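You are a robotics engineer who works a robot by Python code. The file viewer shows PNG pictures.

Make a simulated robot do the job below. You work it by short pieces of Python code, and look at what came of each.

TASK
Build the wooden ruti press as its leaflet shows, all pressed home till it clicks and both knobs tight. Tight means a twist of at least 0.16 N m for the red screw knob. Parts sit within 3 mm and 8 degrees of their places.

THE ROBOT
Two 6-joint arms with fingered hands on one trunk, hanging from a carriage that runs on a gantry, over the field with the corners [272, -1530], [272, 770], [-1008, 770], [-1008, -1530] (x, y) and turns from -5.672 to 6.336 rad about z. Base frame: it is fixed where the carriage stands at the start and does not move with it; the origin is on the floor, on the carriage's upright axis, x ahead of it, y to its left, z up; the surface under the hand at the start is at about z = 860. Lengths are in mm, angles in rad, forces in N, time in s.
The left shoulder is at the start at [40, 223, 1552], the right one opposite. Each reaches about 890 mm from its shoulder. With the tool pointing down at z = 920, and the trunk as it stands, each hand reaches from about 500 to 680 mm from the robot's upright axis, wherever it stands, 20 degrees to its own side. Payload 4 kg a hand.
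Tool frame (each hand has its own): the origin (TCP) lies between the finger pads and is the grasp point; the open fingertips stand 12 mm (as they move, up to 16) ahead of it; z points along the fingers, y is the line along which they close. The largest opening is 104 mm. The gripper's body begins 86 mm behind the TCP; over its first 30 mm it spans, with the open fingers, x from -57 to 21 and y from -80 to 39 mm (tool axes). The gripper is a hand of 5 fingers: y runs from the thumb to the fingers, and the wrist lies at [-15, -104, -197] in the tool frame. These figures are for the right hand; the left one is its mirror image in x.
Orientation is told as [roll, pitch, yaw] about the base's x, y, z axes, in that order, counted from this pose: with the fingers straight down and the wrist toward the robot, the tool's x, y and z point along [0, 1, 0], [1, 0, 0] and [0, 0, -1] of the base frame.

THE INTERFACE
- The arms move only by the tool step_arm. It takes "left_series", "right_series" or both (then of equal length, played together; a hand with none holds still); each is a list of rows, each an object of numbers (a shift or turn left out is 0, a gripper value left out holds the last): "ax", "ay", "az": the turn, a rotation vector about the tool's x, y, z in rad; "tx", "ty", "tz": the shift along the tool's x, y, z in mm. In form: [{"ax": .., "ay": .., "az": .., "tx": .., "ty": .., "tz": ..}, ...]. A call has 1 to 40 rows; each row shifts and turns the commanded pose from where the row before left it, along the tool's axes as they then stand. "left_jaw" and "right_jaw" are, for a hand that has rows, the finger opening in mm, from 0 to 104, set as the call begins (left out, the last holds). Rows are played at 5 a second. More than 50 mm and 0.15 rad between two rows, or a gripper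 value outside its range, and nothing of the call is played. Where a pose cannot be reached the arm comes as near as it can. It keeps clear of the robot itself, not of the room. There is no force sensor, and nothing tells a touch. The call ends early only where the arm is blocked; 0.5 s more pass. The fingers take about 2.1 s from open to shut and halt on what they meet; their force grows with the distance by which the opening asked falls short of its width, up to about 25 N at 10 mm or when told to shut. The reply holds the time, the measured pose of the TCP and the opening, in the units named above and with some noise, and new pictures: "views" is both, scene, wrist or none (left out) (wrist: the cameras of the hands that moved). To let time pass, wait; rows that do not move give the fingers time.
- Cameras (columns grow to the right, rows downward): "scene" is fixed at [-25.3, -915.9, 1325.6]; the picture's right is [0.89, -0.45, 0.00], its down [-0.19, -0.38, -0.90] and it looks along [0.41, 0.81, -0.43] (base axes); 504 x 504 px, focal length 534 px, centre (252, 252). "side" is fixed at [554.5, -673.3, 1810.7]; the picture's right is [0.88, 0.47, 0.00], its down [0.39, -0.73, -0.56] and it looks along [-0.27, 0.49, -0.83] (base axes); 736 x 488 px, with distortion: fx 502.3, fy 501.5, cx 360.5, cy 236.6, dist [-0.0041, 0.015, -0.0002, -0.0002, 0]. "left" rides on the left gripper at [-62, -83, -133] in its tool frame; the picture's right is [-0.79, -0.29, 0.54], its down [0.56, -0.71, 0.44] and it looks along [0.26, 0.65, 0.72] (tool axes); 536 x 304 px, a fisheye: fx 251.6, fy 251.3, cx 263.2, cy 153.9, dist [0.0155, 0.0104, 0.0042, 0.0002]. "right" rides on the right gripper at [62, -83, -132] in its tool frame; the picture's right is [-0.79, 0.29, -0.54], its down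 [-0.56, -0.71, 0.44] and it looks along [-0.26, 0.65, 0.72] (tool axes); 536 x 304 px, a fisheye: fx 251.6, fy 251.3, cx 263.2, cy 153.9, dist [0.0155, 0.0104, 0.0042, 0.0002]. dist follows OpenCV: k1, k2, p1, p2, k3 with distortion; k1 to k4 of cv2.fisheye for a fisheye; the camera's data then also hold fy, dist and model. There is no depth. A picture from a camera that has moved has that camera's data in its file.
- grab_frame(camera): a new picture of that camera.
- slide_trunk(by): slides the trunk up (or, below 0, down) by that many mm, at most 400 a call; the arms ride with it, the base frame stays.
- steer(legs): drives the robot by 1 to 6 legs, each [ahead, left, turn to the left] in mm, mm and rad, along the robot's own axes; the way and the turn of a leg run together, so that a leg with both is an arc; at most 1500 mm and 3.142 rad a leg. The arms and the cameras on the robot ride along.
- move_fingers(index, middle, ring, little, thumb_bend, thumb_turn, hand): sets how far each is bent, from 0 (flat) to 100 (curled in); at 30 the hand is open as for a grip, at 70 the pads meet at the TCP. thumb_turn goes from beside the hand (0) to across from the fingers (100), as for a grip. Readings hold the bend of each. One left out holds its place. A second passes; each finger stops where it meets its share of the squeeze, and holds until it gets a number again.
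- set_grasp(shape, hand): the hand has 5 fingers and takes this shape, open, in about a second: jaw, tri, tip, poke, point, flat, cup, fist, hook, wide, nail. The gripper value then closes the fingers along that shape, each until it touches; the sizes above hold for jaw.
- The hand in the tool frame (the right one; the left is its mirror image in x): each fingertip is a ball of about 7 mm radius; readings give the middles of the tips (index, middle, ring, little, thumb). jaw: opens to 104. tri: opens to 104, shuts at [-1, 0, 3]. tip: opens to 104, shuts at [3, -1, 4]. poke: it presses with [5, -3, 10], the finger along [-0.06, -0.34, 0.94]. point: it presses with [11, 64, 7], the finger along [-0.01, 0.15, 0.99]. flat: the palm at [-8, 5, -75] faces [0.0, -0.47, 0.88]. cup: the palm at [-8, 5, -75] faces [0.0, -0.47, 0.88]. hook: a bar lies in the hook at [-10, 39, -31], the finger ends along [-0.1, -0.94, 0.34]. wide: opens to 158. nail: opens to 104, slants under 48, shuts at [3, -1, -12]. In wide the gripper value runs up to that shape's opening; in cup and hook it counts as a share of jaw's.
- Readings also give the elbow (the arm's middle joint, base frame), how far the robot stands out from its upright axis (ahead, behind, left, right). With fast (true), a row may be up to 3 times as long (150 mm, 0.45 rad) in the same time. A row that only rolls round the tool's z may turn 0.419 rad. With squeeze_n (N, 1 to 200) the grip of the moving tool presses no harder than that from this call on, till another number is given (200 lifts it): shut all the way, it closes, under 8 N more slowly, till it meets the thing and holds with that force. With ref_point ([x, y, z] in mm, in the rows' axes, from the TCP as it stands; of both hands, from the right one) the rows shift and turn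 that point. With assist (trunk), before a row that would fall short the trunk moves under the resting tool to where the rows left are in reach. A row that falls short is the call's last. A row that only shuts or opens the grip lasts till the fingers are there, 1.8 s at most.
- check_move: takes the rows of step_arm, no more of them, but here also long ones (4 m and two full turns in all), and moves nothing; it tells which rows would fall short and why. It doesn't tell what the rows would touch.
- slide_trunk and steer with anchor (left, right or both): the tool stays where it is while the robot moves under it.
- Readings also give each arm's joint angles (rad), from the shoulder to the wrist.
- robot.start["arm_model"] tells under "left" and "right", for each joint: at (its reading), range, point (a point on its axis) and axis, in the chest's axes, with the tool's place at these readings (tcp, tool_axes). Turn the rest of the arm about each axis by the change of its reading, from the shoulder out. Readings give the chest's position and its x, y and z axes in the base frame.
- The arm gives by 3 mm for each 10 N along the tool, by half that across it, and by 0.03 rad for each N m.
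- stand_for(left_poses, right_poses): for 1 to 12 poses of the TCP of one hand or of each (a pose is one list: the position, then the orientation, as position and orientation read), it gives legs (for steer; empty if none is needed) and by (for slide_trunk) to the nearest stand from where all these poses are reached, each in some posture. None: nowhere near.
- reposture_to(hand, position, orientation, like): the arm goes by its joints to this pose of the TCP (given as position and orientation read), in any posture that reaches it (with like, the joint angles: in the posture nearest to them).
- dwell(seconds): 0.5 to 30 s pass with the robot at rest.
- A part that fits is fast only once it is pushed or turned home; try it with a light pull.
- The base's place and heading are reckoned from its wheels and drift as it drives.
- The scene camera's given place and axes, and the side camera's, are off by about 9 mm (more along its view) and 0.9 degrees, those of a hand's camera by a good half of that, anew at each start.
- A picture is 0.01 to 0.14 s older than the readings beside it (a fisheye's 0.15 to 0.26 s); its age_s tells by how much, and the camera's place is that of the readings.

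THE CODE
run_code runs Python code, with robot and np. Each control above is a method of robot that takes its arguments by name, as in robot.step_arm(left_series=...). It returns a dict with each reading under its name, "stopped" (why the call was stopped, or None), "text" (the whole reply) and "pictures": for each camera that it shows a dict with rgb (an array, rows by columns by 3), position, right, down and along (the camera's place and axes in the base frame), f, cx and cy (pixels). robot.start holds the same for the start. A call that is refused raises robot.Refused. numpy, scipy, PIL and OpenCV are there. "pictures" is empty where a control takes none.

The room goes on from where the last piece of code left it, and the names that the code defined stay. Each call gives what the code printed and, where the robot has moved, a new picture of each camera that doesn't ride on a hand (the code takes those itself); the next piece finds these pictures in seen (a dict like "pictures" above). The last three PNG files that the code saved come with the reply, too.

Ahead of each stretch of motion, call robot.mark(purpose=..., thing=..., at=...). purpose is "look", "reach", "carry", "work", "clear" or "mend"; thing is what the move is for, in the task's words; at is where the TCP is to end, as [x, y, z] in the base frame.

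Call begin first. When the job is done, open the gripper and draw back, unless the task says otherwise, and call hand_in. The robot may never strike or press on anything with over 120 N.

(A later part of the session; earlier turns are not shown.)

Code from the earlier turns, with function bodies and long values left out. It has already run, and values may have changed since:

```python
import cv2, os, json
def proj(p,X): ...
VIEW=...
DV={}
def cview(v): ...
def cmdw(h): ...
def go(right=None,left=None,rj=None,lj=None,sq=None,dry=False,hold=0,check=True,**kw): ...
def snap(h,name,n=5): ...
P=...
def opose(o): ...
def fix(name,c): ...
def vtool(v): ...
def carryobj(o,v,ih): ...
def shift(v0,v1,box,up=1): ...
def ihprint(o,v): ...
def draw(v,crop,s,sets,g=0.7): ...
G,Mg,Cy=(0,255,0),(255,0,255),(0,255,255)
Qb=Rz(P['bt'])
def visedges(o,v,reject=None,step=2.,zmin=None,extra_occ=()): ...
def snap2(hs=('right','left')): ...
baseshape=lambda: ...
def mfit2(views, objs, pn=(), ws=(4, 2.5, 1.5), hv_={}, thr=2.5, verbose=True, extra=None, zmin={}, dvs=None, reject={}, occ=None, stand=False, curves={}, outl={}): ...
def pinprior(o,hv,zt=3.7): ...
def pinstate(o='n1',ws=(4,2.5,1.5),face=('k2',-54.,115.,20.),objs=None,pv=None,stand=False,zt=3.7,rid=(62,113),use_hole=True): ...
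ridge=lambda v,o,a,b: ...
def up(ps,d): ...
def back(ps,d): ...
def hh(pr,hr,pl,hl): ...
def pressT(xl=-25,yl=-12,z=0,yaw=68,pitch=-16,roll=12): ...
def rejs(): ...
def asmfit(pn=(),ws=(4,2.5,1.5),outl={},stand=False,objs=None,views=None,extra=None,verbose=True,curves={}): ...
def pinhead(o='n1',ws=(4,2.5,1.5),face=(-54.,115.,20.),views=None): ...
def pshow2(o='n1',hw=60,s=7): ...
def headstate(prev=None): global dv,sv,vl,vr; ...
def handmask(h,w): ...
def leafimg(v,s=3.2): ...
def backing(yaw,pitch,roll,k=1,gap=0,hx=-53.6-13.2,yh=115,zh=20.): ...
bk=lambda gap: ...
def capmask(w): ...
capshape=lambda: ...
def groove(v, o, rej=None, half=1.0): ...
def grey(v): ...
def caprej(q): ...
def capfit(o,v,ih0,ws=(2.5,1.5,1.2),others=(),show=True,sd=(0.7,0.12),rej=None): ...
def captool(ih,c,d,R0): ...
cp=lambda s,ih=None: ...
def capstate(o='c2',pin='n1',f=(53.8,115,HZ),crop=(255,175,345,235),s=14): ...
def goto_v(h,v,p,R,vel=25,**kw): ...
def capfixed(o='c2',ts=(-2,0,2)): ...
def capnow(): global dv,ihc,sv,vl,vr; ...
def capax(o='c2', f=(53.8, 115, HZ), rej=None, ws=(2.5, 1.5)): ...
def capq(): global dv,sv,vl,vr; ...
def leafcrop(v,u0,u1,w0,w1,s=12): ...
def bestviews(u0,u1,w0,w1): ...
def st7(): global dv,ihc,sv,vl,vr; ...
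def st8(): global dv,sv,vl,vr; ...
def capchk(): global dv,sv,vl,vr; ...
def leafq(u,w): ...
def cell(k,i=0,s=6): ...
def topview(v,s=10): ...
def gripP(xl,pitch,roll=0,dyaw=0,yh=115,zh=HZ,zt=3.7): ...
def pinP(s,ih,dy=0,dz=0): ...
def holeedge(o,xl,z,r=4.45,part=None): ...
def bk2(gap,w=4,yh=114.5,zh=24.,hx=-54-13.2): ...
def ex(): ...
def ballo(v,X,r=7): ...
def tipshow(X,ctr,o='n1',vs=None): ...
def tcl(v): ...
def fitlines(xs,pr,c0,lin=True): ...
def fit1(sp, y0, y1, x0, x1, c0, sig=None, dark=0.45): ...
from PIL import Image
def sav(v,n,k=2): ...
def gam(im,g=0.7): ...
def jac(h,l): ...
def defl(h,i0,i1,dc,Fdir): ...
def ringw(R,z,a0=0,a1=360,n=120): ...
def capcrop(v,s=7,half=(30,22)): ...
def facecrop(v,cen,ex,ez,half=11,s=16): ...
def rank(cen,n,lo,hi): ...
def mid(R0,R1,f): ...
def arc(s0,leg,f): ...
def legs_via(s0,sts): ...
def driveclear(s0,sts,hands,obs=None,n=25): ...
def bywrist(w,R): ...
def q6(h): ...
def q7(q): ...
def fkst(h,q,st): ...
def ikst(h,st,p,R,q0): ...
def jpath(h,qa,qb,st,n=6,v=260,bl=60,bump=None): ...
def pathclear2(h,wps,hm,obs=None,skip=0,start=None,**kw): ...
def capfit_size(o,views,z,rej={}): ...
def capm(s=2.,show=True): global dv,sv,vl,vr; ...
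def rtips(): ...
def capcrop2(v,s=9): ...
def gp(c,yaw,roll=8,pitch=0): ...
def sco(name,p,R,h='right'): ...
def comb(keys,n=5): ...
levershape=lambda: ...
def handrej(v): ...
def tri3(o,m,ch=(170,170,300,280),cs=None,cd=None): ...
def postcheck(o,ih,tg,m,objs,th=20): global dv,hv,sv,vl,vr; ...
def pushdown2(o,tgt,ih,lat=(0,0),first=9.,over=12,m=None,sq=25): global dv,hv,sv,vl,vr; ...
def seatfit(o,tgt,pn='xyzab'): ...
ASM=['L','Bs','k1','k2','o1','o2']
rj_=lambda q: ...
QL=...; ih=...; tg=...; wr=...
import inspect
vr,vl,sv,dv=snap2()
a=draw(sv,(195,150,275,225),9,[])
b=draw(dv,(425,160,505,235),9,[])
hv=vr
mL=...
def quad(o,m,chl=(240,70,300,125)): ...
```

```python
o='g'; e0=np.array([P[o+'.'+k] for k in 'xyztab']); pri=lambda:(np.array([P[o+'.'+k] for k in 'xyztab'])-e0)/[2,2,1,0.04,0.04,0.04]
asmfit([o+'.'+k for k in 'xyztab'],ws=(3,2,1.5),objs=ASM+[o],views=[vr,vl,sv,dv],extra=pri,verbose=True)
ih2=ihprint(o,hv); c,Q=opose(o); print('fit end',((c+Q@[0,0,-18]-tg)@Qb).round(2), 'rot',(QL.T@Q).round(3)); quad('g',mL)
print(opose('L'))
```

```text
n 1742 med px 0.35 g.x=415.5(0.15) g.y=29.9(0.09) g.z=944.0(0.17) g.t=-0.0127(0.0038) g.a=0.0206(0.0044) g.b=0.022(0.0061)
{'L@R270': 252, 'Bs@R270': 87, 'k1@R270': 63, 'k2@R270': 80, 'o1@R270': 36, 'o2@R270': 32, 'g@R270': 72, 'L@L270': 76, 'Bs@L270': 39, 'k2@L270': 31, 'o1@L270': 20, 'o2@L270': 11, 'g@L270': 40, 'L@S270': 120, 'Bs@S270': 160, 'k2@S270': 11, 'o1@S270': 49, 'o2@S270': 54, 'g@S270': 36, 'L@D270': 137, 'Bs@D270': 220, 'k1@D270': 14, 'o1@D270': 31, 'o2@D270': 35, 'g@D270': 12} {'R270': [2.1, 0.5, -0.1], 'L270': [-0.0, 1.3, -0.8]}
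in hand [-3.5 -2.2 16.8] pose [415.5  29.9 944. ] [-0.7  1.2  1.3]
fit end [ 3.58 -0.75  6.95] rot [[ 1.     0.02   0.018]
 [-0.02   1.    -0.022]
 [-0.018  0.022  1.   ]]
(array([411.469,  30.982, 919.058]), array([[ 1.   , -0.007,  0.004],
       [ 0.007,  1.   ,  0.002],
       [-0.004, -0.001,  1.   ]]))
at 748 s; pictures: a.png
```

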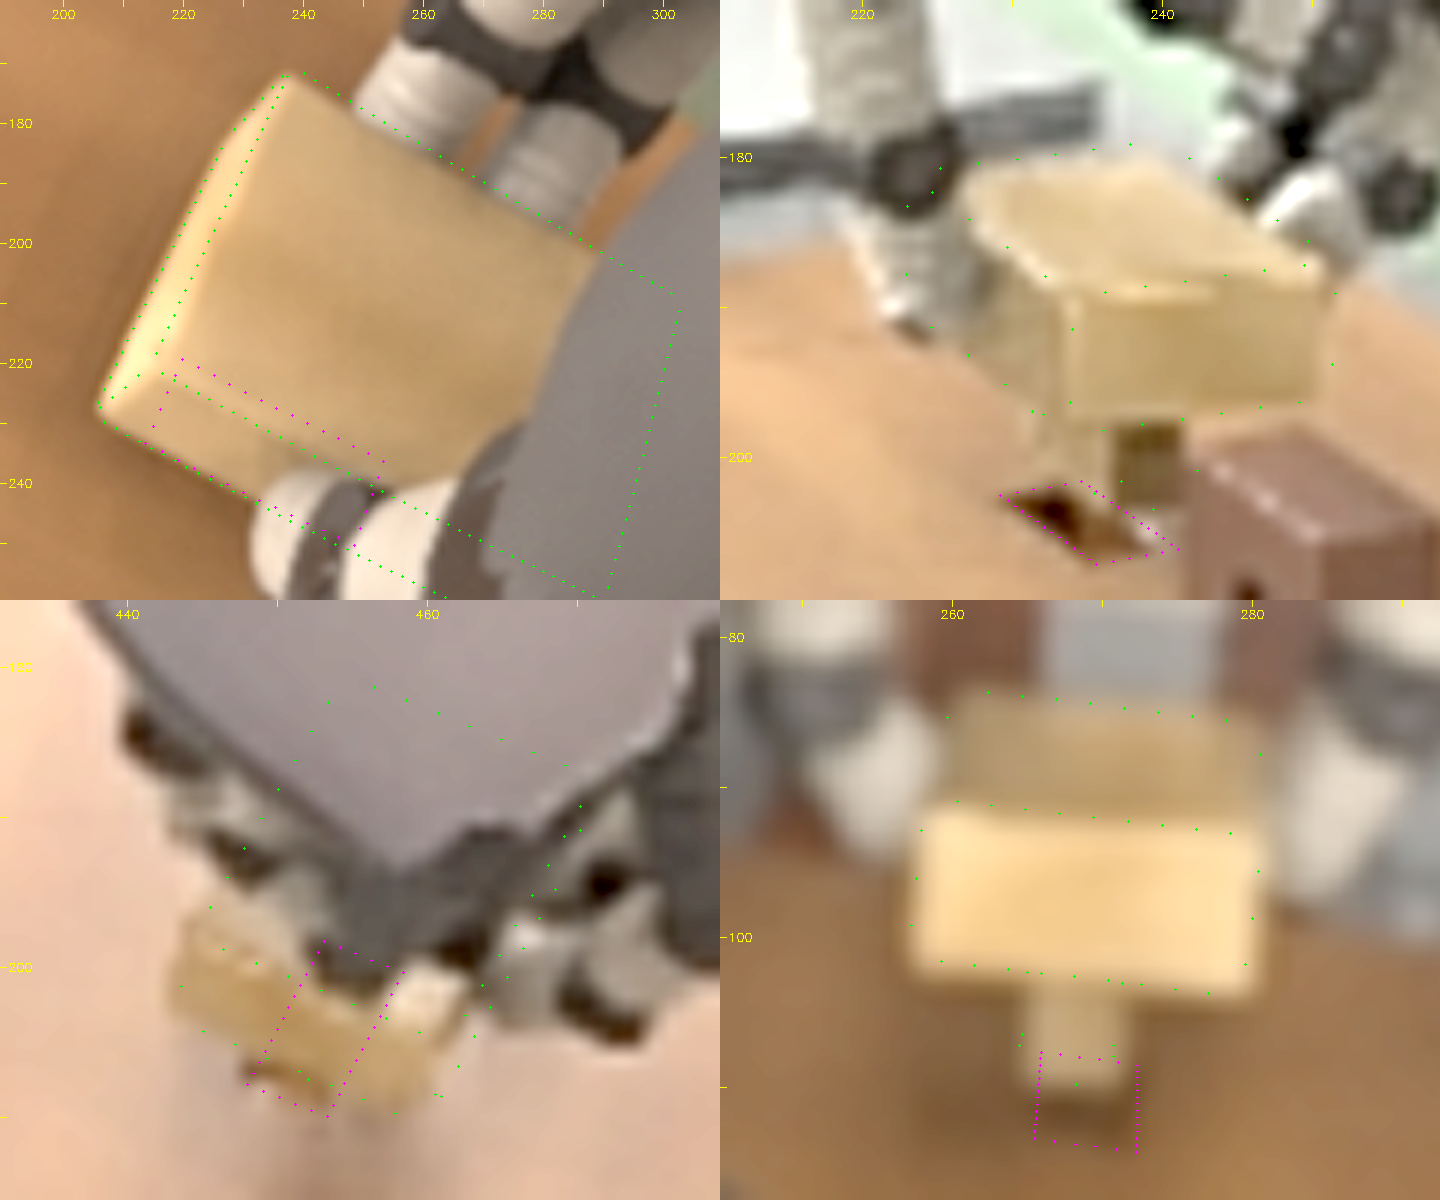

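```python
def avg(cam,n=8):
    return np.mean([robot.grab_frame(camera=cam)['pictures'][cam]['rgb'].astype(float) for _ in range(n)],0)
aL=avg('left'); aS=avg('scene'); aD=avg('side')
def zz(im,crop,s,sets=(),v=None,lo=None,hi=None):
    x0,y0,x1,y1=crop; c=im[y0:y1,x0:x1].astype(np.float32)
    lo=np.percentile(c,0.5) if lo is None else lo; hi=np.percentile(c,99.5) if hi is None else hi
    c=np.clip((c-lo)/(hi-lo),0,1)**0.8*255
    z=cv2.resize(c,None,fx=s,fy=s,interpolation=cv2.INTER_CUBIC).clip(0,255).astype(np.uint8).copy()
    for X,col in sets:
        for a in proj(cview(v),np.atleast_2d(X)): cv2.circle(z,(int(round((a[0]-x0+.5)*s-.5)),int(round((a[1]-y0+.5)*s-.5))),1,col,-1)
    return z
c,Q=opose('g'); tn=(mL-tg)@QL*[6/6.377,15/15.347,1]+[0,0,-18]; tn=tn@Q.T+c
a=zz(aL,(256,98,280,122),28,[(mL,Mg),(tn,G)],vl); b=zz(aS,(224,190,248,214),28,[(mL,Mg),(tn,G)],sv)
Image.fromarray(np.hstack([a,b])).save('a.png')
print(cview(vl)['position']); print(aL[108:117,260:277,0].round(0))
```

```text
[ 424.163  480.855 1091.837]
[[ 60.  60.  60.  59.  64.  83. 102. 108. 107. 106. 102.  90.  68.  61.  64.  66.  68.]
 [ 59.  59.  58.  57.  62.  78.  93.  98.  98.  98.  95.  82.  60.  59.  65.  67.  69.]
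 [ 57.  57.  56.  56.  57.  63.  70.  71.  71.  73.  72.  64.  53.  59.  66.  69.  70.]
 [ 56.  56.  56.  55.  54.  53.  52.  50.  50.  51.  52.  52.  53.  61.  67.  70.  72.]
 [ 56.  57.  56.  56.  56.  54.  51.  48.  47.  47.  48.  49.  56.  64.  68.  71.  73.]
 [ 59.  59.  58.  59.  59.  59.  56.  55.  54.  53.  52.  52.  59.  66.  71.  73.  76.]
 [ 62.  62.  62.  61.  62.  64.  64.  65.  64.  62.  60.  60.  65.  71.  74.  75.  78.]
 [ 66.  65.  65.  65.  66.  67.  69.  70.  70.  70.  69.  69.  71.  74.  76.  77.  80.]
 [ 68.  69.  68.  67.  68.  69.  71.  72.  72.  72.  72.  73.  74.  75.  77.  79.  82.]]
at 748 s; pictures: a.png
```

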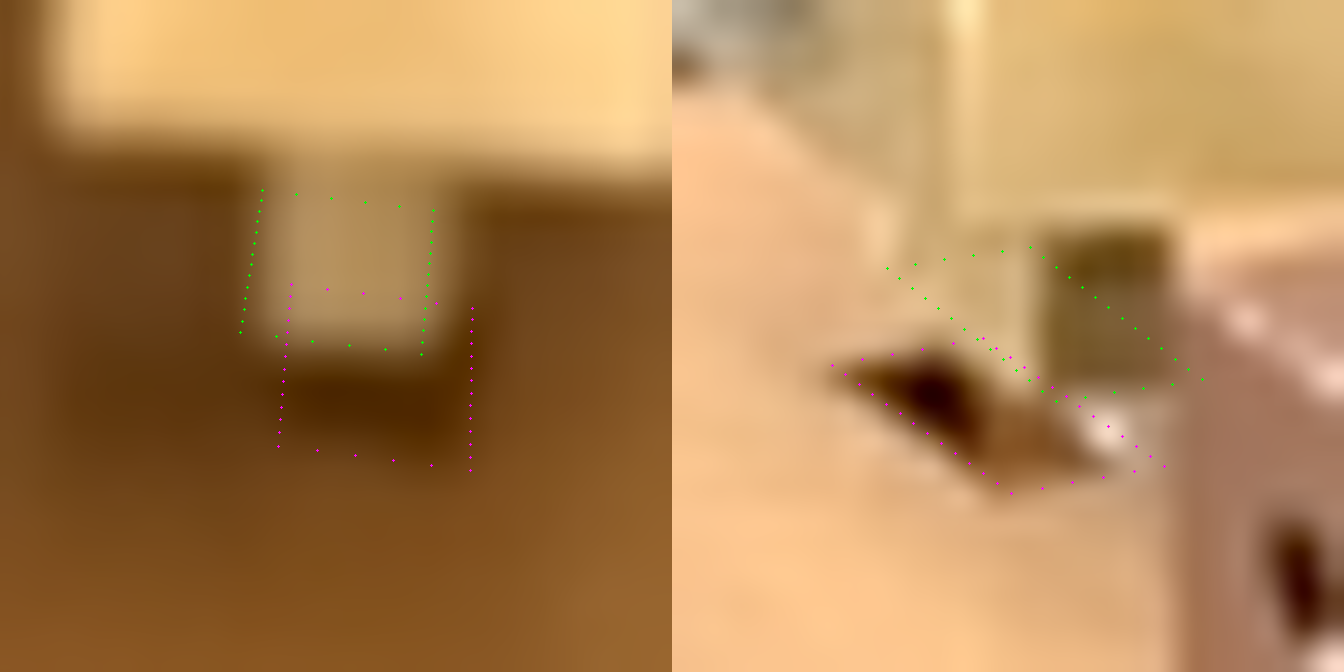

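```python
from scipy.spatial.transform import Rotation as Rot
c,Q=opose('g'); end=c+Q@[0,0,-18]+[-1.2,0,0]
dR=Rot.from_rotvec(0.75*Rot.from_matrix(QL@Q.T).as_rotvec()).as_matrix()
pv,Rv=vtool(hv); want=tg+[0,0,3.0]
pn=want+dR@(pv-end); Rn=dR@Rv
print((pn-pv).round(2))
goto_v('right',hv,pn,Rn,vel=15)
vr,vl,sv,dv=snap2(); hv=vr; carryobj('g',hv,ih2); asmfit(ws=(3,2,1.5),objs=ASM,verbose=False); carryobj('g',hv,ih2)
c,Q=opose('g'); print('rigid end',((c+Q@[0,0,-18]+[-1.2,0,0]-tg)@Qb).round(2),(QL.T@Q).round(3))
aL=avg('left'); aS=avg('scene')
tn=(mL-tg)@QL*[6/6.377,15/15.347,1]+[-1.2,0,-18]; tn=tn@Q.T+c
a=zz(aL,(256,98,280,122),28,[(mL,Mg),(tn,G)],vl); b=zz(aS,(224,190,248,214),28,[(mL,Mg),(tn,G)],sv)
Image.fromarray(np.hstack([a,b])).save('a.png'); print(aL[108:117,260:277,0].round(0))
```

```text
[-2.89  1.35 -3.93]
r t=748.5 pos [413.5  31.3 959. ] err [ 1.9 -1.3  0.8] roterr [-0.14 -0.22 -0.1 ] w 34.0 chest 1580
Traceback (most recent call last):
  File "code12", line 67, in snap
    p=avg(h,n); VIEW[name]=dict(p=p,cam=h,stand=CUR['stand'],tool=toolpose(CUR['r'],h),cmd=[x.copy() for x in CMD[h]],tips=CUR['r'][h+'_fingertips']); return cview(name)
                                                                                                                                                              ~~~~~^^^^^^
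  File "code9", line 24, in cview
    return corr(V['p'],CAL[V['cam']],None if s is None else STAND[s],None if s is None else SC[s],DV.get(v))
  File "code9", line 13, in corr
    R=camR(p); q=dict(p); pos=p['position']+R@cal[:3]; R=R@Rot.from_rotvec(cal[3:]).as_matrix()
  File "code3", line 6, in camR
    R=np.array([p['right'],p['down'],p['along']],float).T
                ~^^^^^^^^^
IndexError: only integers, slices (`:`), ellipsis (`...`), numpy.newaxis (`None`) and integer or boolean arrays are valid indices
at 748 s; pictures: scene, side
```

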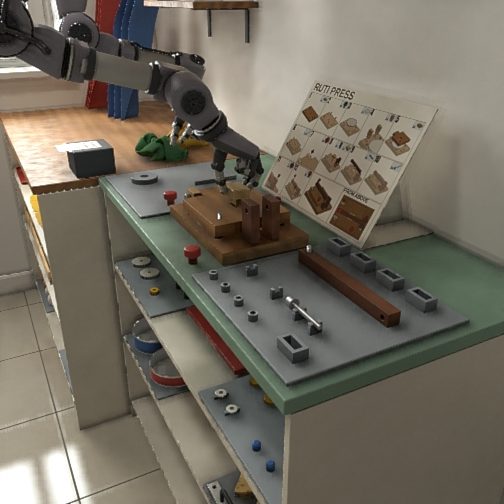

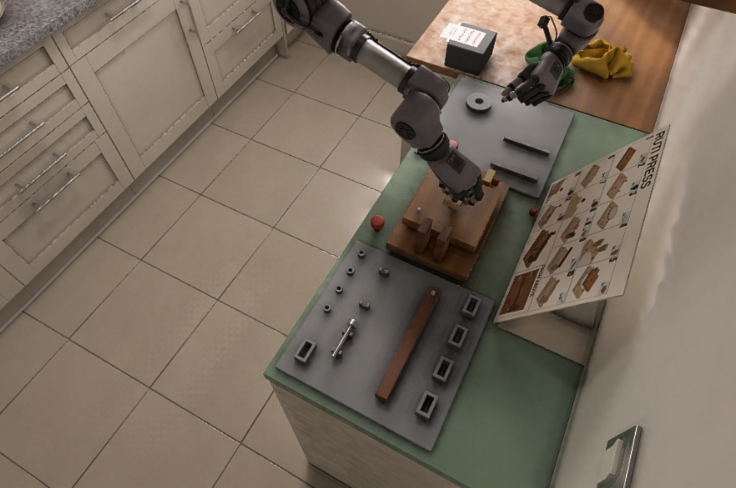

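```python
import linecache,re
avgim=avg
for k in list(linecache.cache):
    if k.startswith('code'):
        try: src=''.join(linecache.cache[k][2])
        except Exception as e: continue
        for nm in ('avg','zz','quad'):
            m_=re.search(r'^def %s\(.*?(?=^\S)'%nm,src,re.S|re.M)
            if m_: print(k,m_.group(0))
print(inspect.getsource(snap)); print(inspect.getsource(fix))
```

```text
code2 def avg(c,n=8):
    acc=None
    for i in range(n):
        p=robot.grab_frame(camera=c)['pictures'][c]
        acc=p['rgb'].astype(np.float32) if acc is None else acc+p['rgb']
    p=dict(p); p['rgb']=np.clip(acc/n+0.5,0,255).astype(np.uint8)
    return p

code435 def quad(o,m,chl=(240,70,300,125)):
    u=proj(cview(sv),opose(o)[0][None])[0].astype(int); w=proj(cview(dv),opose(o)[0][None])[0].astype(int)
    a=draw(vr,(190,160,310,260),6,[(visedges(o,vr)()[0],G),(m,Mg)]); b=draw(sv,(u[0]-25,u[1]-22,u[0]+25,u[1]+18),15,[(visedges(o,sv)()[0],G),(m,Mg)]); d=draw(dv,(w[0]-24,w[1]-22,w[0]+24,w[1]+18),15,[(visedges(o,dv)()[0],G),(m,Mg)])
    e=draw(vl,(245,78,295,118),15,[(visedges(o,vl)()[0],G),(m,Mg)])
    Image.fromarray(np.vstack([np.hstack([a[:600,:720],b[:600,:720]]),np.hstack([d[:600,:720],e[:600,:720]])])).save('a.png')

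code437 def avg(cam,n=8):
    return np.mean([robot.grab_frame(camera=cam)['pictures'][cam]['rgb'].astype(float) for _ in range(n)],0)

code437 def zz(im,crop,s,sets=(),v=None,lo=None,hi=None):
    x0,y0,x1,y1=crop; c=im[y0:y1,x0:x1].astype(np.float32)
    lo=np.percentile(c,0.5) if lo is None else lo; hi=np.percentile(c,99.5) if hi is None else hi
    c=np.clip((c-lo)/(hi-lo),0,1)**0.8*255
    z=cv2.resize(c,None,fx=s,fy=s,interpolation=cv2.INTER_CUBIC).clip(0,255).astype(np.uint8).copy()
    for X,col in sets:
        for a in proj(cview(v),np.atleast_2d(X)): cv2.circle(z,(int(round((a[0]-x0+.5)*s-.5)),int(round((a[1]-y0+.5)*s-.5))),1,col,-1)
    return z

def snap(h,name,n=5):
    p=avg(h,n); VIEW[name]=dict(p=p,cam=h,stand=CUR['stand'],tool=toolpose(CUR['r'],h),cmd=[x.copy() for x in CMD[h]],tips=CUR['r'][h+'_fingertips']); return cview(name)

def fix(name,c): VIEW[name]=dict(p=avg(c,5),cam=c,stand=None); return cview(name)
at 748 s; pictures: none, as the robot has not moved
```

```python
def avg(c,n=8):
    acc=None
    for i in range(n):
        p=robot.grab_frame(camera=c)['pictures'][c]
        acc=p['rgb'].astype(np.float32) if acc is None else acc+p['rgb']
    p=dict(p); p['rgb']=np.clip(acc/n+0.5,0,255).astype(np.uint8)
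    return p
def avgim(cam,n=8):
    return np.mean([robot.grab_frame(camera=cam)['pictures'][cam]['rgb'].astype(float) for _ in range(n)],0)
def blkcheck(dx=-1.2):
    global vr,vl,sv,dv,hv
    vr,vl,sv,dv=snap2(); hv=vr; carryobj('g',hv,ih2); asmfit(ws=(3,2,1.5),objs=ASM,verbose=False); carryobj('g',hv,ih2)
    c,Q=opose('g'); print('rigid end',((c+Q@[0,0,-18]+[dx,0,0]-tg)@Qb).round(2),'rot',Rot.from_matrix(QL.T@Q).as_rotvec().round(3),'err',(vtool(hv)[0]-cmdw('right')[0]).round(1))
    aL=avgim('left'); aS=avgim('scene')
    tn=(mL-tg)@QL*[6/6.377,15/15.347,1]+[dx,0,-18]; tn=tn@Q.T+c
    a=zz(aL,(256,98,280,122),28,[(mL,Mg),(tn,G)],vl); b=zz(aS,(224,190,248,214),28,[(mL,Mg),(tn,G)],sv)
    Image.fromarray(np.hstack([a,b])).save('a.png'); print(aL[108:117,260:277,0].round(0))
blkcheck()
```

```text
Traceback (most recent call last):
  File "code59", line 7, in carryobj
    def carryobj(o,v,ih): p,R=vtool(v); setpose(o,p+R@ih[0],R@ih[1])
                              ~~~~~^^^
  File "code27", line 5, in vtool
    p=cview(v); t,M=emount(VIEW[v]['cam']); R=camR(p)@M.T; return p['position']-R@t,R
                    ~~~~~~^^^^^^^^^^^^^^^^
  File "code27", line 3, in emount
    t,R=mount(h); return t+R@CAL[h][:3],R@Rot.from_rotvec(CAL[h][3:]).as_matrix()
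        ~~~~~^^^
  File "code22", line 3, in mount
    L=[((V['p']['position']-V['tool'][0])@V['tool'][1],V['tool'][1].T@camR(V['p'])) for V in VIEW.values() if V['cam']==h and 'tool' in V]
         ~~~~~~^^^^^^^^^^^^
IndexError: only integers, slices (`:`), ellipsis (`...`), numpy.newaxis (`None`) and integer or boolean arrays are valid indices
at 748 s; pictures: none, as the robot has not moved
```

```python
for k in [k for k,V_ in VIEW.items() if not isinstance(V_['p'],dict)]: print('del',k); del VIEW[k]
blkcheck()
```

```text
del R271
rigid end [-0.09 -1.05  3.98] rot [ 0.002  0.009 -0.006] err [ 3.3 -0.5 -0.1]
[[ 57.  56.  56.  56.  54.  56.  76. 102. 108. 105. 103. 102.  95.  72.  58.  58.  60.]
 [ 56.  55.  54.  54.  54.  57.  78. 104. 109. 106. 104. 102.  94.  71.  58.  60.  62.]
 [ 56.  55.  54.  54.  53.  55.  75. 100. 104. 102. 100.  98.  91.  70.  59.  61.  64.]
 [ 56.  55.  54.  53.  52.  51.  62.  79.  84.  84.  84.  86.  83.  68.  60.  62.  65.]
 [ 56.  55.  54.  54.  52.  48.  48.  54.  58.  59.  62.  68.  70.  64.  60.  63.  65.]
 [ 57.  56.  56.  55.  54.  52.  48.  48.  49.  48.  49.  54.  61.  62.  62.  63.  66.]
 [ 60.  58.  58.  57.  57.  58.  59.  60.  60.  59.  58.  59.  64.  64.  64.  64.  66.]
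 [ 64.  63.  62.  60.  60.  63.  66.  68.  68.  68.  66.  67.  68.  67.  66.  66.  68.]
 [ 68.  67.  66.  65.  65.  67.  71.  71.  72.  71.  70.  70.  70.  70.  70.  70.  72.]]
at 748 s; pictures: a.png
```

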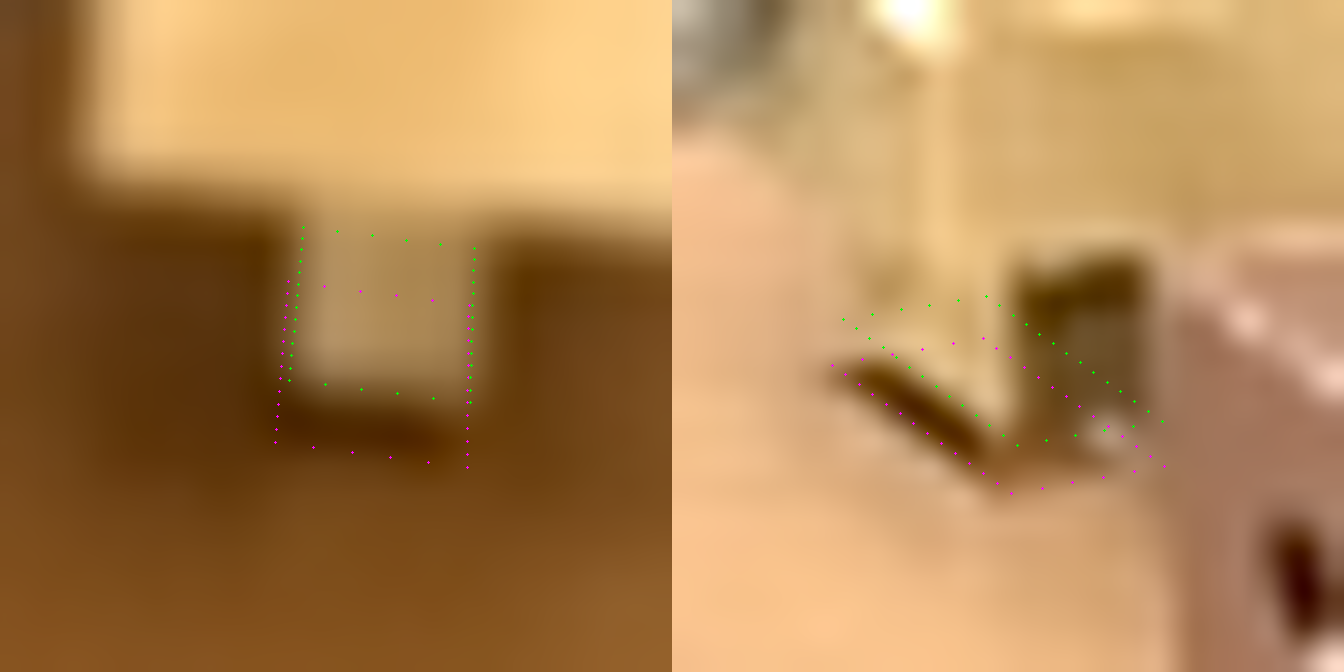

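```python
ok=pushdown2('g',tg,ih2,lat=(0.8,0.8),first=9.,over=12,m=mL)
quad('g',mL)
```

```text
r t=749.8 pos [415.   34.9 951.8] err [2.6 1.5 2.6] roterr [-0.19 -0.22 -0.04] w 34.7 chest 1580
lag [ 0.1 -0.5  3.6] in-hand shift [ 0.04 -0.01  1.11 -5.66]
rigid estimate [ 2.4 -0.8 16.5] err [ 3.4 -0.9  3.5]
at 750 s; pictures: scene, side, a.png
```

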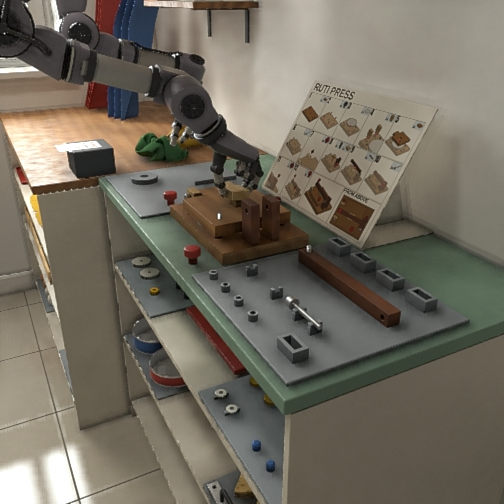

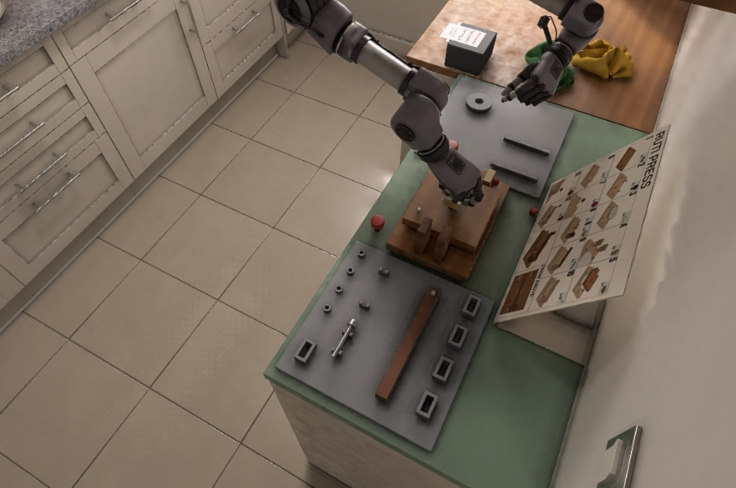

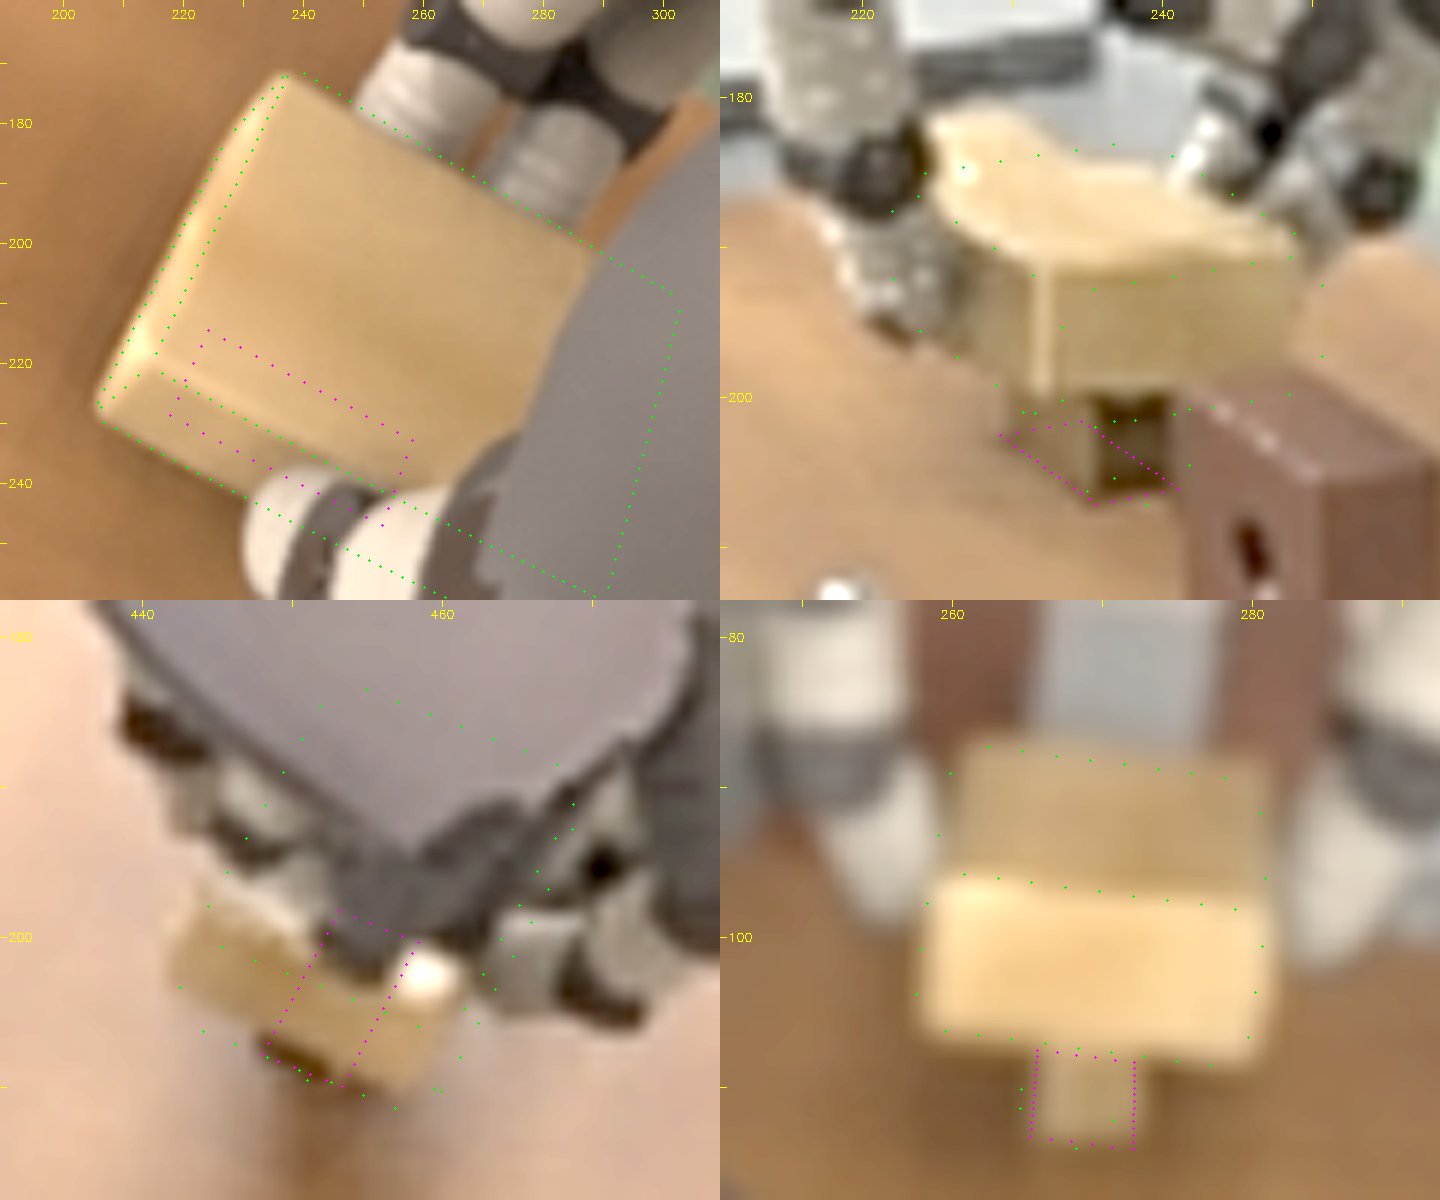

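```python
print([k for k in VIEW][-16:])
aL=avgim('left',12); aS=avgim('scene',12); aD=avgim('side',12)
a=zz(aL,(254,94,284,120),24); b=zz(aS,(222,186,252,212),24); d=zz(aD,(438,190,468,216),24)
a2=zz(VIEW['L272']['p']['rgb'],(254,94,284,120),24); b2=zz(VIEW['S272']['p']['rgb'],(222,186,252,212),24)
Image.fromarray(np.vstack([np.hstack([a,b]),np.hstack([a2,b2])])).save('a.png')
print(aS[197:210,228:244,0].round(0))
for A_,B_ in (('270','272'),('272','273')):
    print(A_,B_,'L',shift('L'+A_,'L'+B_,(250,88,285,110)),'S',shift('S'+A_,'S'+B_,(229,187,250,198)),'Llid',shift('L'+A_,'L'+B_,(285,120,325,170)))
```

```text
['R270', 'L270', 'S270', 'D270', 'R272', 'L272', 'S272', 'D272', 'R273', 'L273', 'S273', 'D273', 'R274', 'L274', 'S274', 'D274']
[[ 73.  75.  78.  82. 103.  82.  83.  80.  81.  80.  79.  78.  79.  78.  75.  75.]
 [ 75.  76.  78.  84. 105.  82.  84.  82.  81.  81.  80.  81.  80.  80.  76.  76.]
 [ 84.  82.  72.  83. 104.  79.  82.  80.  81.  82.  82.  81.  79.  75.  78.  75.]
 [ 81.  79.  64.  63.  76.  65.  62.  51.  40.  47.  48.  37.  37.  57.  72.  77.]
 [ 79.  78.  62.  58.  60.  59.  60.  56.  27.  20.  23.  19.  26.  54.  57.  66.]
 [ 76.  73.  58.  55.  60.  61.  62.  58.  33.  24.  27.  28.  30.  50.  55.  57.]
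 [ 73.  63.  51.  52.  58.  60.  62.  60.  36.  31.  33.  33.  33.  49.  56.  58.]
 [ 77.  73.  65.  60.  59.  58.  62.  60.  37.  32.  33.  32.  34.  50.  56.  57.]
 [ 79.  77.  74.  72.  62.  59.  59.  59.  34.  28.  27.  24.  31.  49.  57.  58.]
 [ 80.  79.  79.  78.  73.  68.  54.  54.  34.  28.  30.  32.  36.  50.  58.  59.]
 [ 79.  77.  79.  79.  76.  75.  72.  54.  52.  56.  64.  70.  66.  54.  58.  59.]
 [ 86.  84.  83.  82.  82.  80.  81.  78.  76.  75.  73.  74.  73.  62.  58.  59.]
 [ 93.  91.  88.  86.  83.  82.  83.  81.  78.  78.  76.  76.  75.  70.  60.  59.]]
270 272 L [0.94 1.83 0.95 3.04] S [-0.03  0.08  0.98  1.  ] Llid [-0.03 -0.05  0.99 -0.7 ]
272 273 L [0.   0.01 1.02 0.22] S [ 0.05  0.05  1.01 -0.36] Llid [0.01 0.01 1.02 0.22]
at 750 s; pictures: a.png
```

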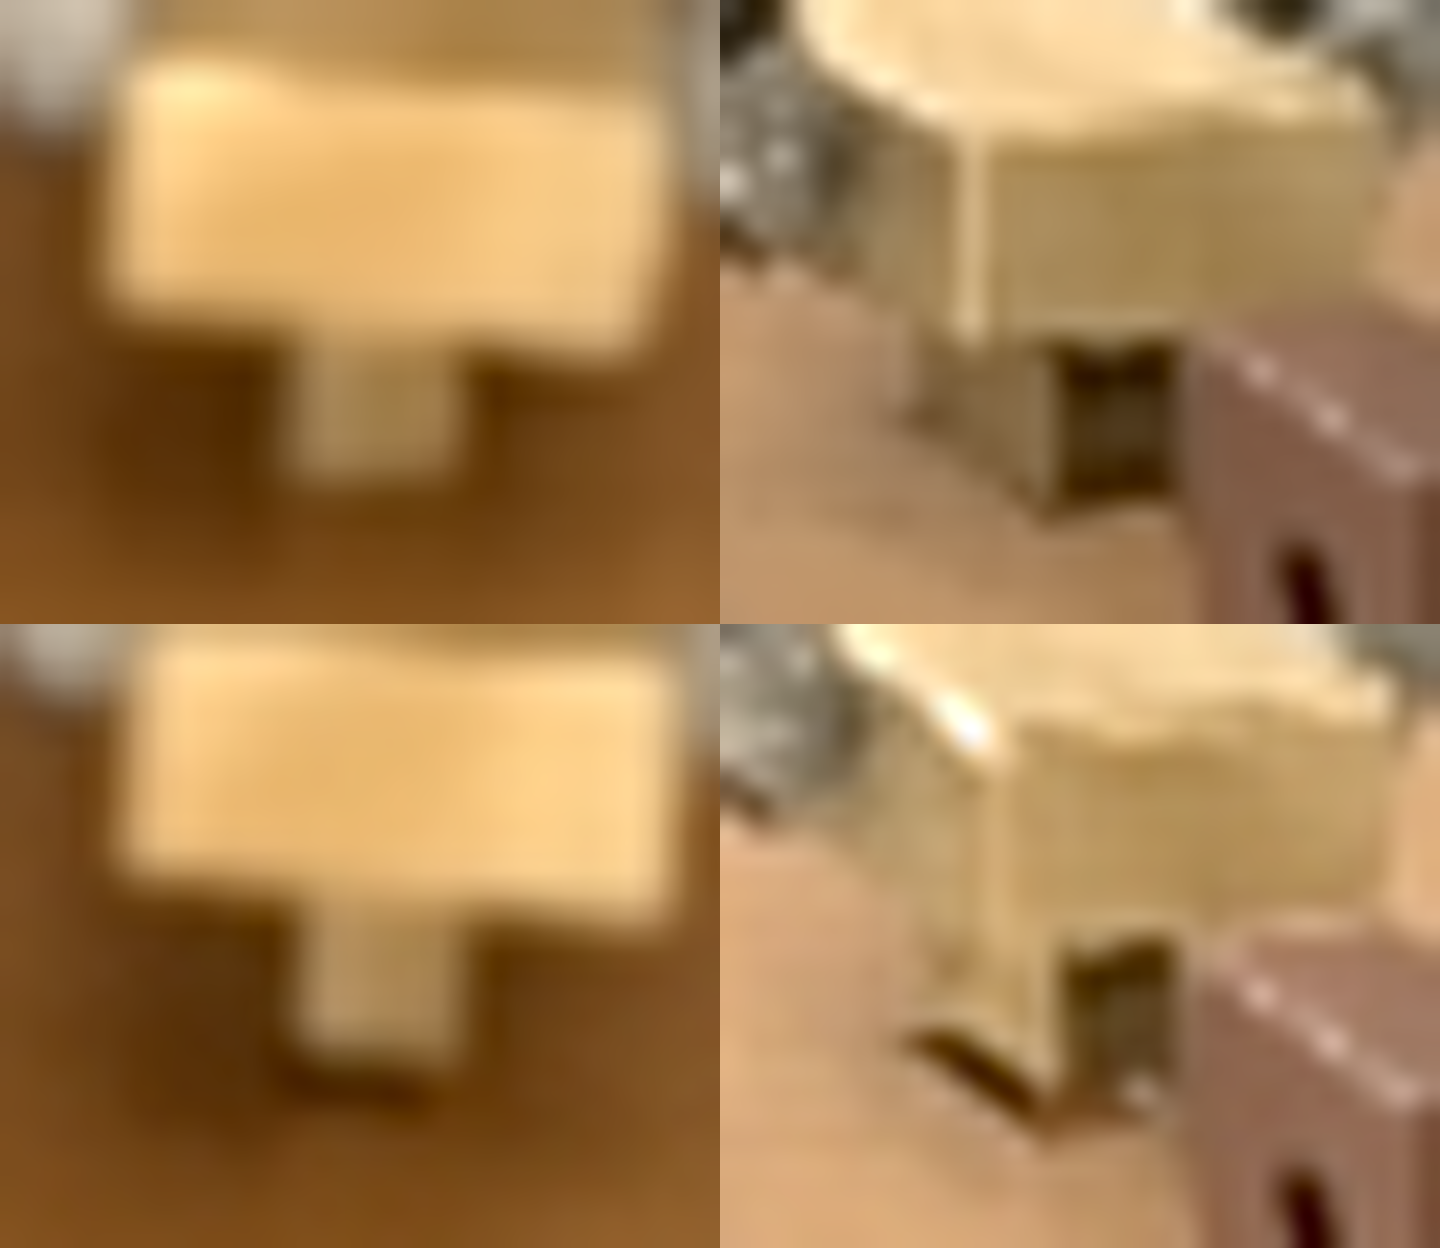

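```python
rr=[robot.grab_frame(camera='right') for _ in range(12)]
print([k for k in rr[0]][:40])
pp=np.array([r_['pictures']['right']['position'] for r_ in rr]); print(pp.mean(0),pp.std(0))
for n_ in ('R270','R272','R273','R274'): print(n_,VIEW[n_]['p']['position'],DV.get(n_),vtool(n_)[0].round(2),VIEW[n_]['tool'][0].round(2),VIEW[n_]['cmd'][0].round(2))
for n_ in ('L270','L272','L273','L274'): print(n_,VIEW[n_]['p']['position'],DV.get(n_))
print('L',shift('L273','L274',(254,94,284,110)),'S',shift('S273','S274',(229,190,246,199)),'D',shift('D273','D274',(441,197,462,210)))
print('lid in R',shift('R273','R274',(40,185,110,250)))
```

```text
['stopped', 'text', 'taken', 'pictures']
[ 326.9   85.7 1086.6] [0. 0. 0.]
R270 [ 331.5   79.7 1098.4] [ 2.05   0.472 -0.14   0.003  0.005  0.005] [417.72  31.79 961.08] [413.7  30.5 961.1] [413.23  30.7  962.11]
R272 [ 326.8   84.3 1092.1] None [414.16  33.27 957.84] [412.2  30.7 959. ] [410.33  32.04 958.18]
R273 [ 326.8   84.3 1092.1] [ 2.1   -2.206  1.401  0.006  0.011  0.005] [414.93  32.2  958.08] [412.2  30.7 959. ] [410.33  32.04 958.18]
R274 [ 326.9   85.7 1086.6] [ 1.954 -2.953  0.818  0.004  0.004  0.005] [415.81  32.51 952.64] [413.7  34.3 951.8] [411.13  32.84 949.18]
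L270 [ 417.7  477.7 1096. ] [-0.007  1.297 -0.828 -0.    -0.     0.002]
L272 [ 417.7  477.7 1096. ] None
L273 [ 417.7  477.7 1096. ] [ 0.014  1.072 -1.311 -0.001 -0.     0.001]
L274 [ 417.5  478.2 1095.8] [ 0.14   0.184 -1.151 -0.001  0.     0.001]
L [-0.57  2.33  1.02  1.96] S [-0.65  0.76  0.94  3.05] D [0.16 0.3  0.92 8.14]
lid in R [-1.66 -0.56  0.99  4.42]
at 750 s; pictures: none, as the robot has not moved
```

```python
def solve_shift(X,obs):
    A_=[];b_=[]
    for v_,s_,w_ in obs:
        p_=cview(v_); u0=proj(p_,X[None])[0]; J=np.array([proj(p_,(X+e_)[None])[0]-u0 for e_ in np.eye(3)]).T; A_.append(J*w_); b_.append(np.array(s_[:2])*w_)
    A_=np.vstack(A_); b_=np.concatenate(b_); d_=np.linalg.lstsq(A_,b_,rcond=None)[0]; return d_.round(2),(A_@d_-b_).round(2)
X_=tg+[0,0,30]
print(solve_shift(X_,[('L274',(-0.57,2.33),1),('S274',(-0.65,0.76),1),('D274',(0.16,0.3),0.7)]))
print('S',shift('S273','S274',(230,192,236,200)),shift('S273','S274',(228,188,250,200)),'thumb',shift('S273','S274',(214,176,226,196)),'hand',shift('S273','S274',(205,130,260,175)))
print('D',shift('D273','D274',(420,140,480,200)),shift('D273','D274',(440,198,463,211)))
print('L hand',shift('L273','L274',(240,30,305,95)))
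print(solve_shift(tg+[0,-40,110],[('L274',shift('L273','L274',(240,30,305,80)),1),('S274',shift('S273','S274',(205,130,260,175)),1),('D274',shift('D273','D274',(420,140,480,195)),1)]))
```

```text
(array([ 0.31,  3.35, -3.36]), array([ 0.13, -0.11,  0.1 ,  0.28,  0.22, -0.24]))
S [-1.07  0.49  0.3  45.43] [-0.08  1.18  0.62 24.63] thumb [-0.06  0.22  0.54 32.6 ] hand [-0.46  3.    0.99  0.34]
D [-0.1   1.36  1.01 -0.67] [0.03 0.18 0.97 5.01]
L hand [-0.33  2.73  0.98  1.44]
(array([-0.09,  1.34, -5.78]), array([-0.03,  0.25,  0.12, -0.28, -0.15, -0.01]))
at 750 s; pictures: none, as the robot has not moved
```

```python
for n_ in ('S270','S273','S274'):
    im=VIEW[n_]['p']['rgb'].astype(float); print(n_,'col238',im[186:210,237:240,0].mean(1).round(0)); print('   col245 g/r',(im[186:202,244:247,1].mean(1)/im[186:202,244:247,0].mean(1)).round(2)); print('   row196',im[195:197,228:254,0].mean(0).round(0))
ims=[np.hstack([zz(VIEW['S'+n_]['p']['rgb'],(210,172,262,212),9,lo=10,hi=190),zz(VIEW['D'+n_]['p']['rgb'],(430,180,482,220),9,lo=10,hi=190),zz(VIEW['R'+n_]['p']['rgb'],(195,160,315,280),3,lo=10,hi=190)]) for n_ in ('270','273','274')]
Image.fromarray(np.vstack(ims)).save('a.png')
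```

```text
S270 col238 [106. 103. 106. 115.  89.  86.  85.  86.  85.  83.  84.  84.  52.  39.  43.  43.  43.  45.  64.  67.  52.  74.  81.  83.]
   col245 g/r [0.85 0.85 0.81 0.8  0.79 0.79 0.79 0.79 0.78 0.77 0.75 0.76 0.77 0.71 0.71 0.74]
   row196 [95. 88. 84. 80. 82. 79. 88. 86. 85. 84. 84. 82. 82. 82. 80. 78. 78. 78. 78. 78. 78. 80. 86. 97. 98. 98.]
S273 col238 [116. 111. 108. 106. 100.  79.  76.  79.  80.  81.  80.  82.  83.  52.  28.  32.  36.  34.  37.  50.  49.  70.  79.  80.]
   col245 g/r [0.88 0.85 0.84 0.81 0.79 0.79 0.79 0.78 0.77 0.78 0.77 0.75 0.77 0.72 0.72 0.76]
   row196 [ 81.  80.  84.  86.  85.  93.  86.  84.  84.  82.  81.  79.  77.  76.  74.  76.  76.  78.  78.  80.  80.  84. 101. 100.  99.  98.]
S274 col238 [132. 134. 133. 129. 120. 103.  79.  79.  79.  80.  79.  79.  80.  81.  44.  21.  26.  32.  32.  26.  30.  64.  75.  76.]
   col245 g/r [0.83 0.85 0.87 0.85 0.84 0.8  0.8  0.8  0.79 0.79 0.78 0.77 0.76 0.72 0.72 0.75]
   row196 [ 70.  74.  76.  80. 104.  87.  84.  84.  82.  80.  80.  78.  78.  78.  76.  76.  78.  79.  80.  81.  84.  92.  98.  97.  97.  97.]
at 750 s; pictures: a.png
```

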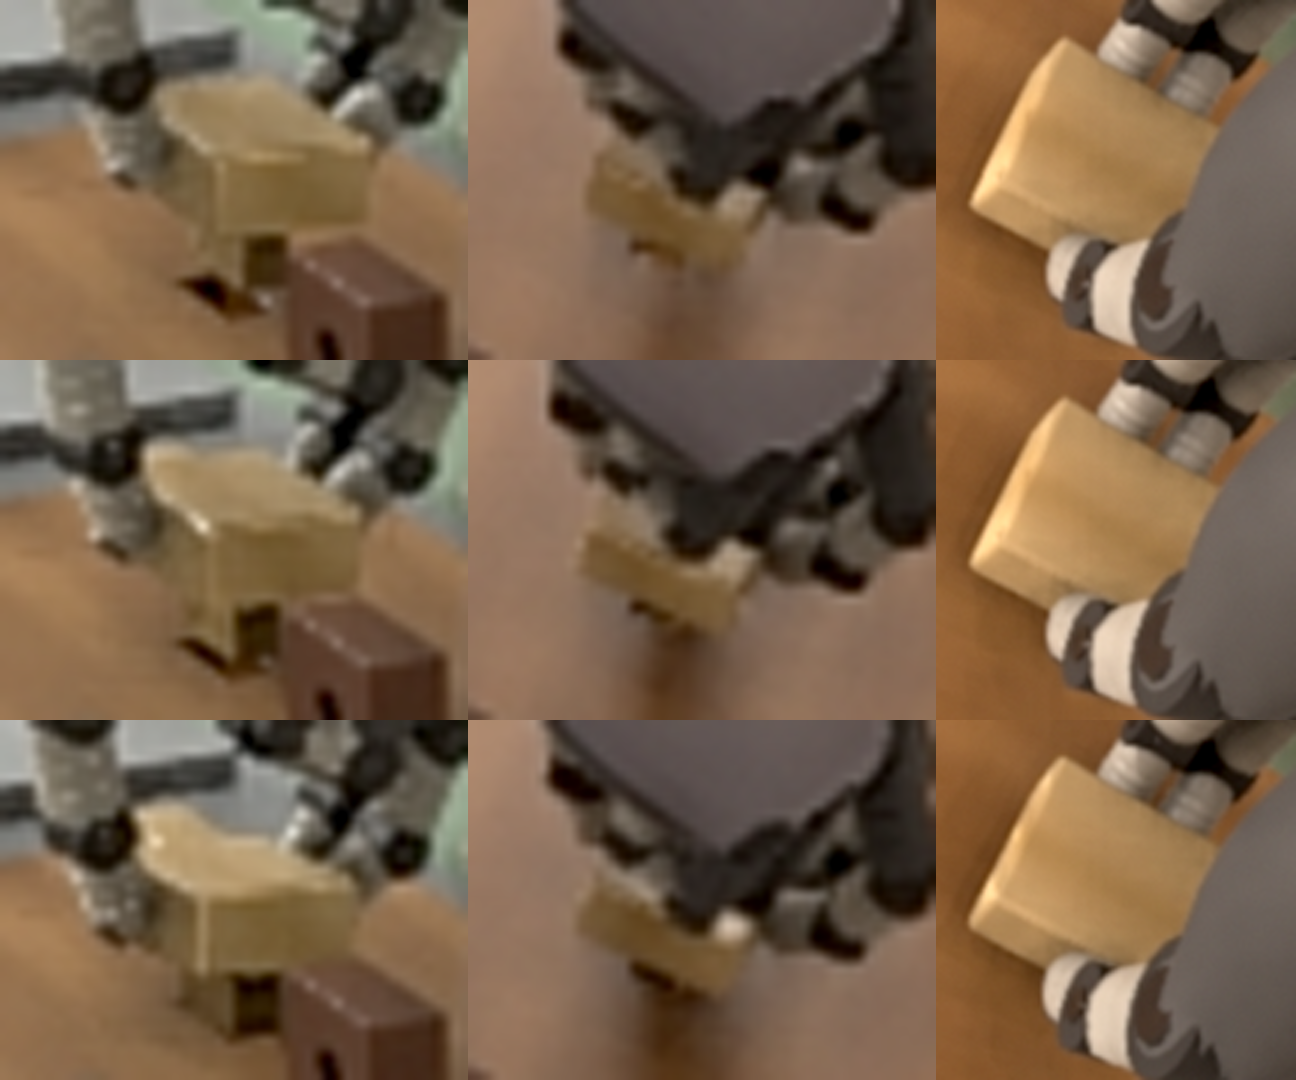

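```python
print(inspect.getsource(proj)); 
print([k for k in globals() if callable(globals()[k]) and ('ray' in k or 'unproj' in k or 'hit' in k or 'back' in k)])
sav('R274','a.png',2)
```

```text
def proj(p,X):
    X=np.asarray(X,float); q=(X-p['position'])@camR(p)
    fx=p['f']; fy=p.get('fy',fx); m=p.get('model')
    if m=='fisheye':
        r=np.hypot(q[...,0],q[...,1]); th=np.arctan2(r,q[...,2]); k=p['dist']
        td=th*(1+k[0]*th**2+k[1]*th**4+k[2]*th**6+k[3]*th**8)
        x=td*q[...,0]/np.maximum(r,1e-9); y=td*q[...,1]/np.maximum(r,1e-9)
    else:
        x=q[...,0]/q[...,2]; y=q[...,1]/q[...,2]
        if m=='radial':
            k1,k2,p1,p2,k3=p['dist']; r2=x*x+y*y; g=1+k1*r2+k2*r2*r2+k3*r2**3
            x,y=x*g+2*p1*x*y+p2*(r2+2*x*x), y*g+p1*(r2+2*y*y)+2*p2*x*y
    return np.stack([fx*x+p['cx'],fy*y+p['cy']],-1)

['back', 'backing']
at 750 s; pictures: a.png
```

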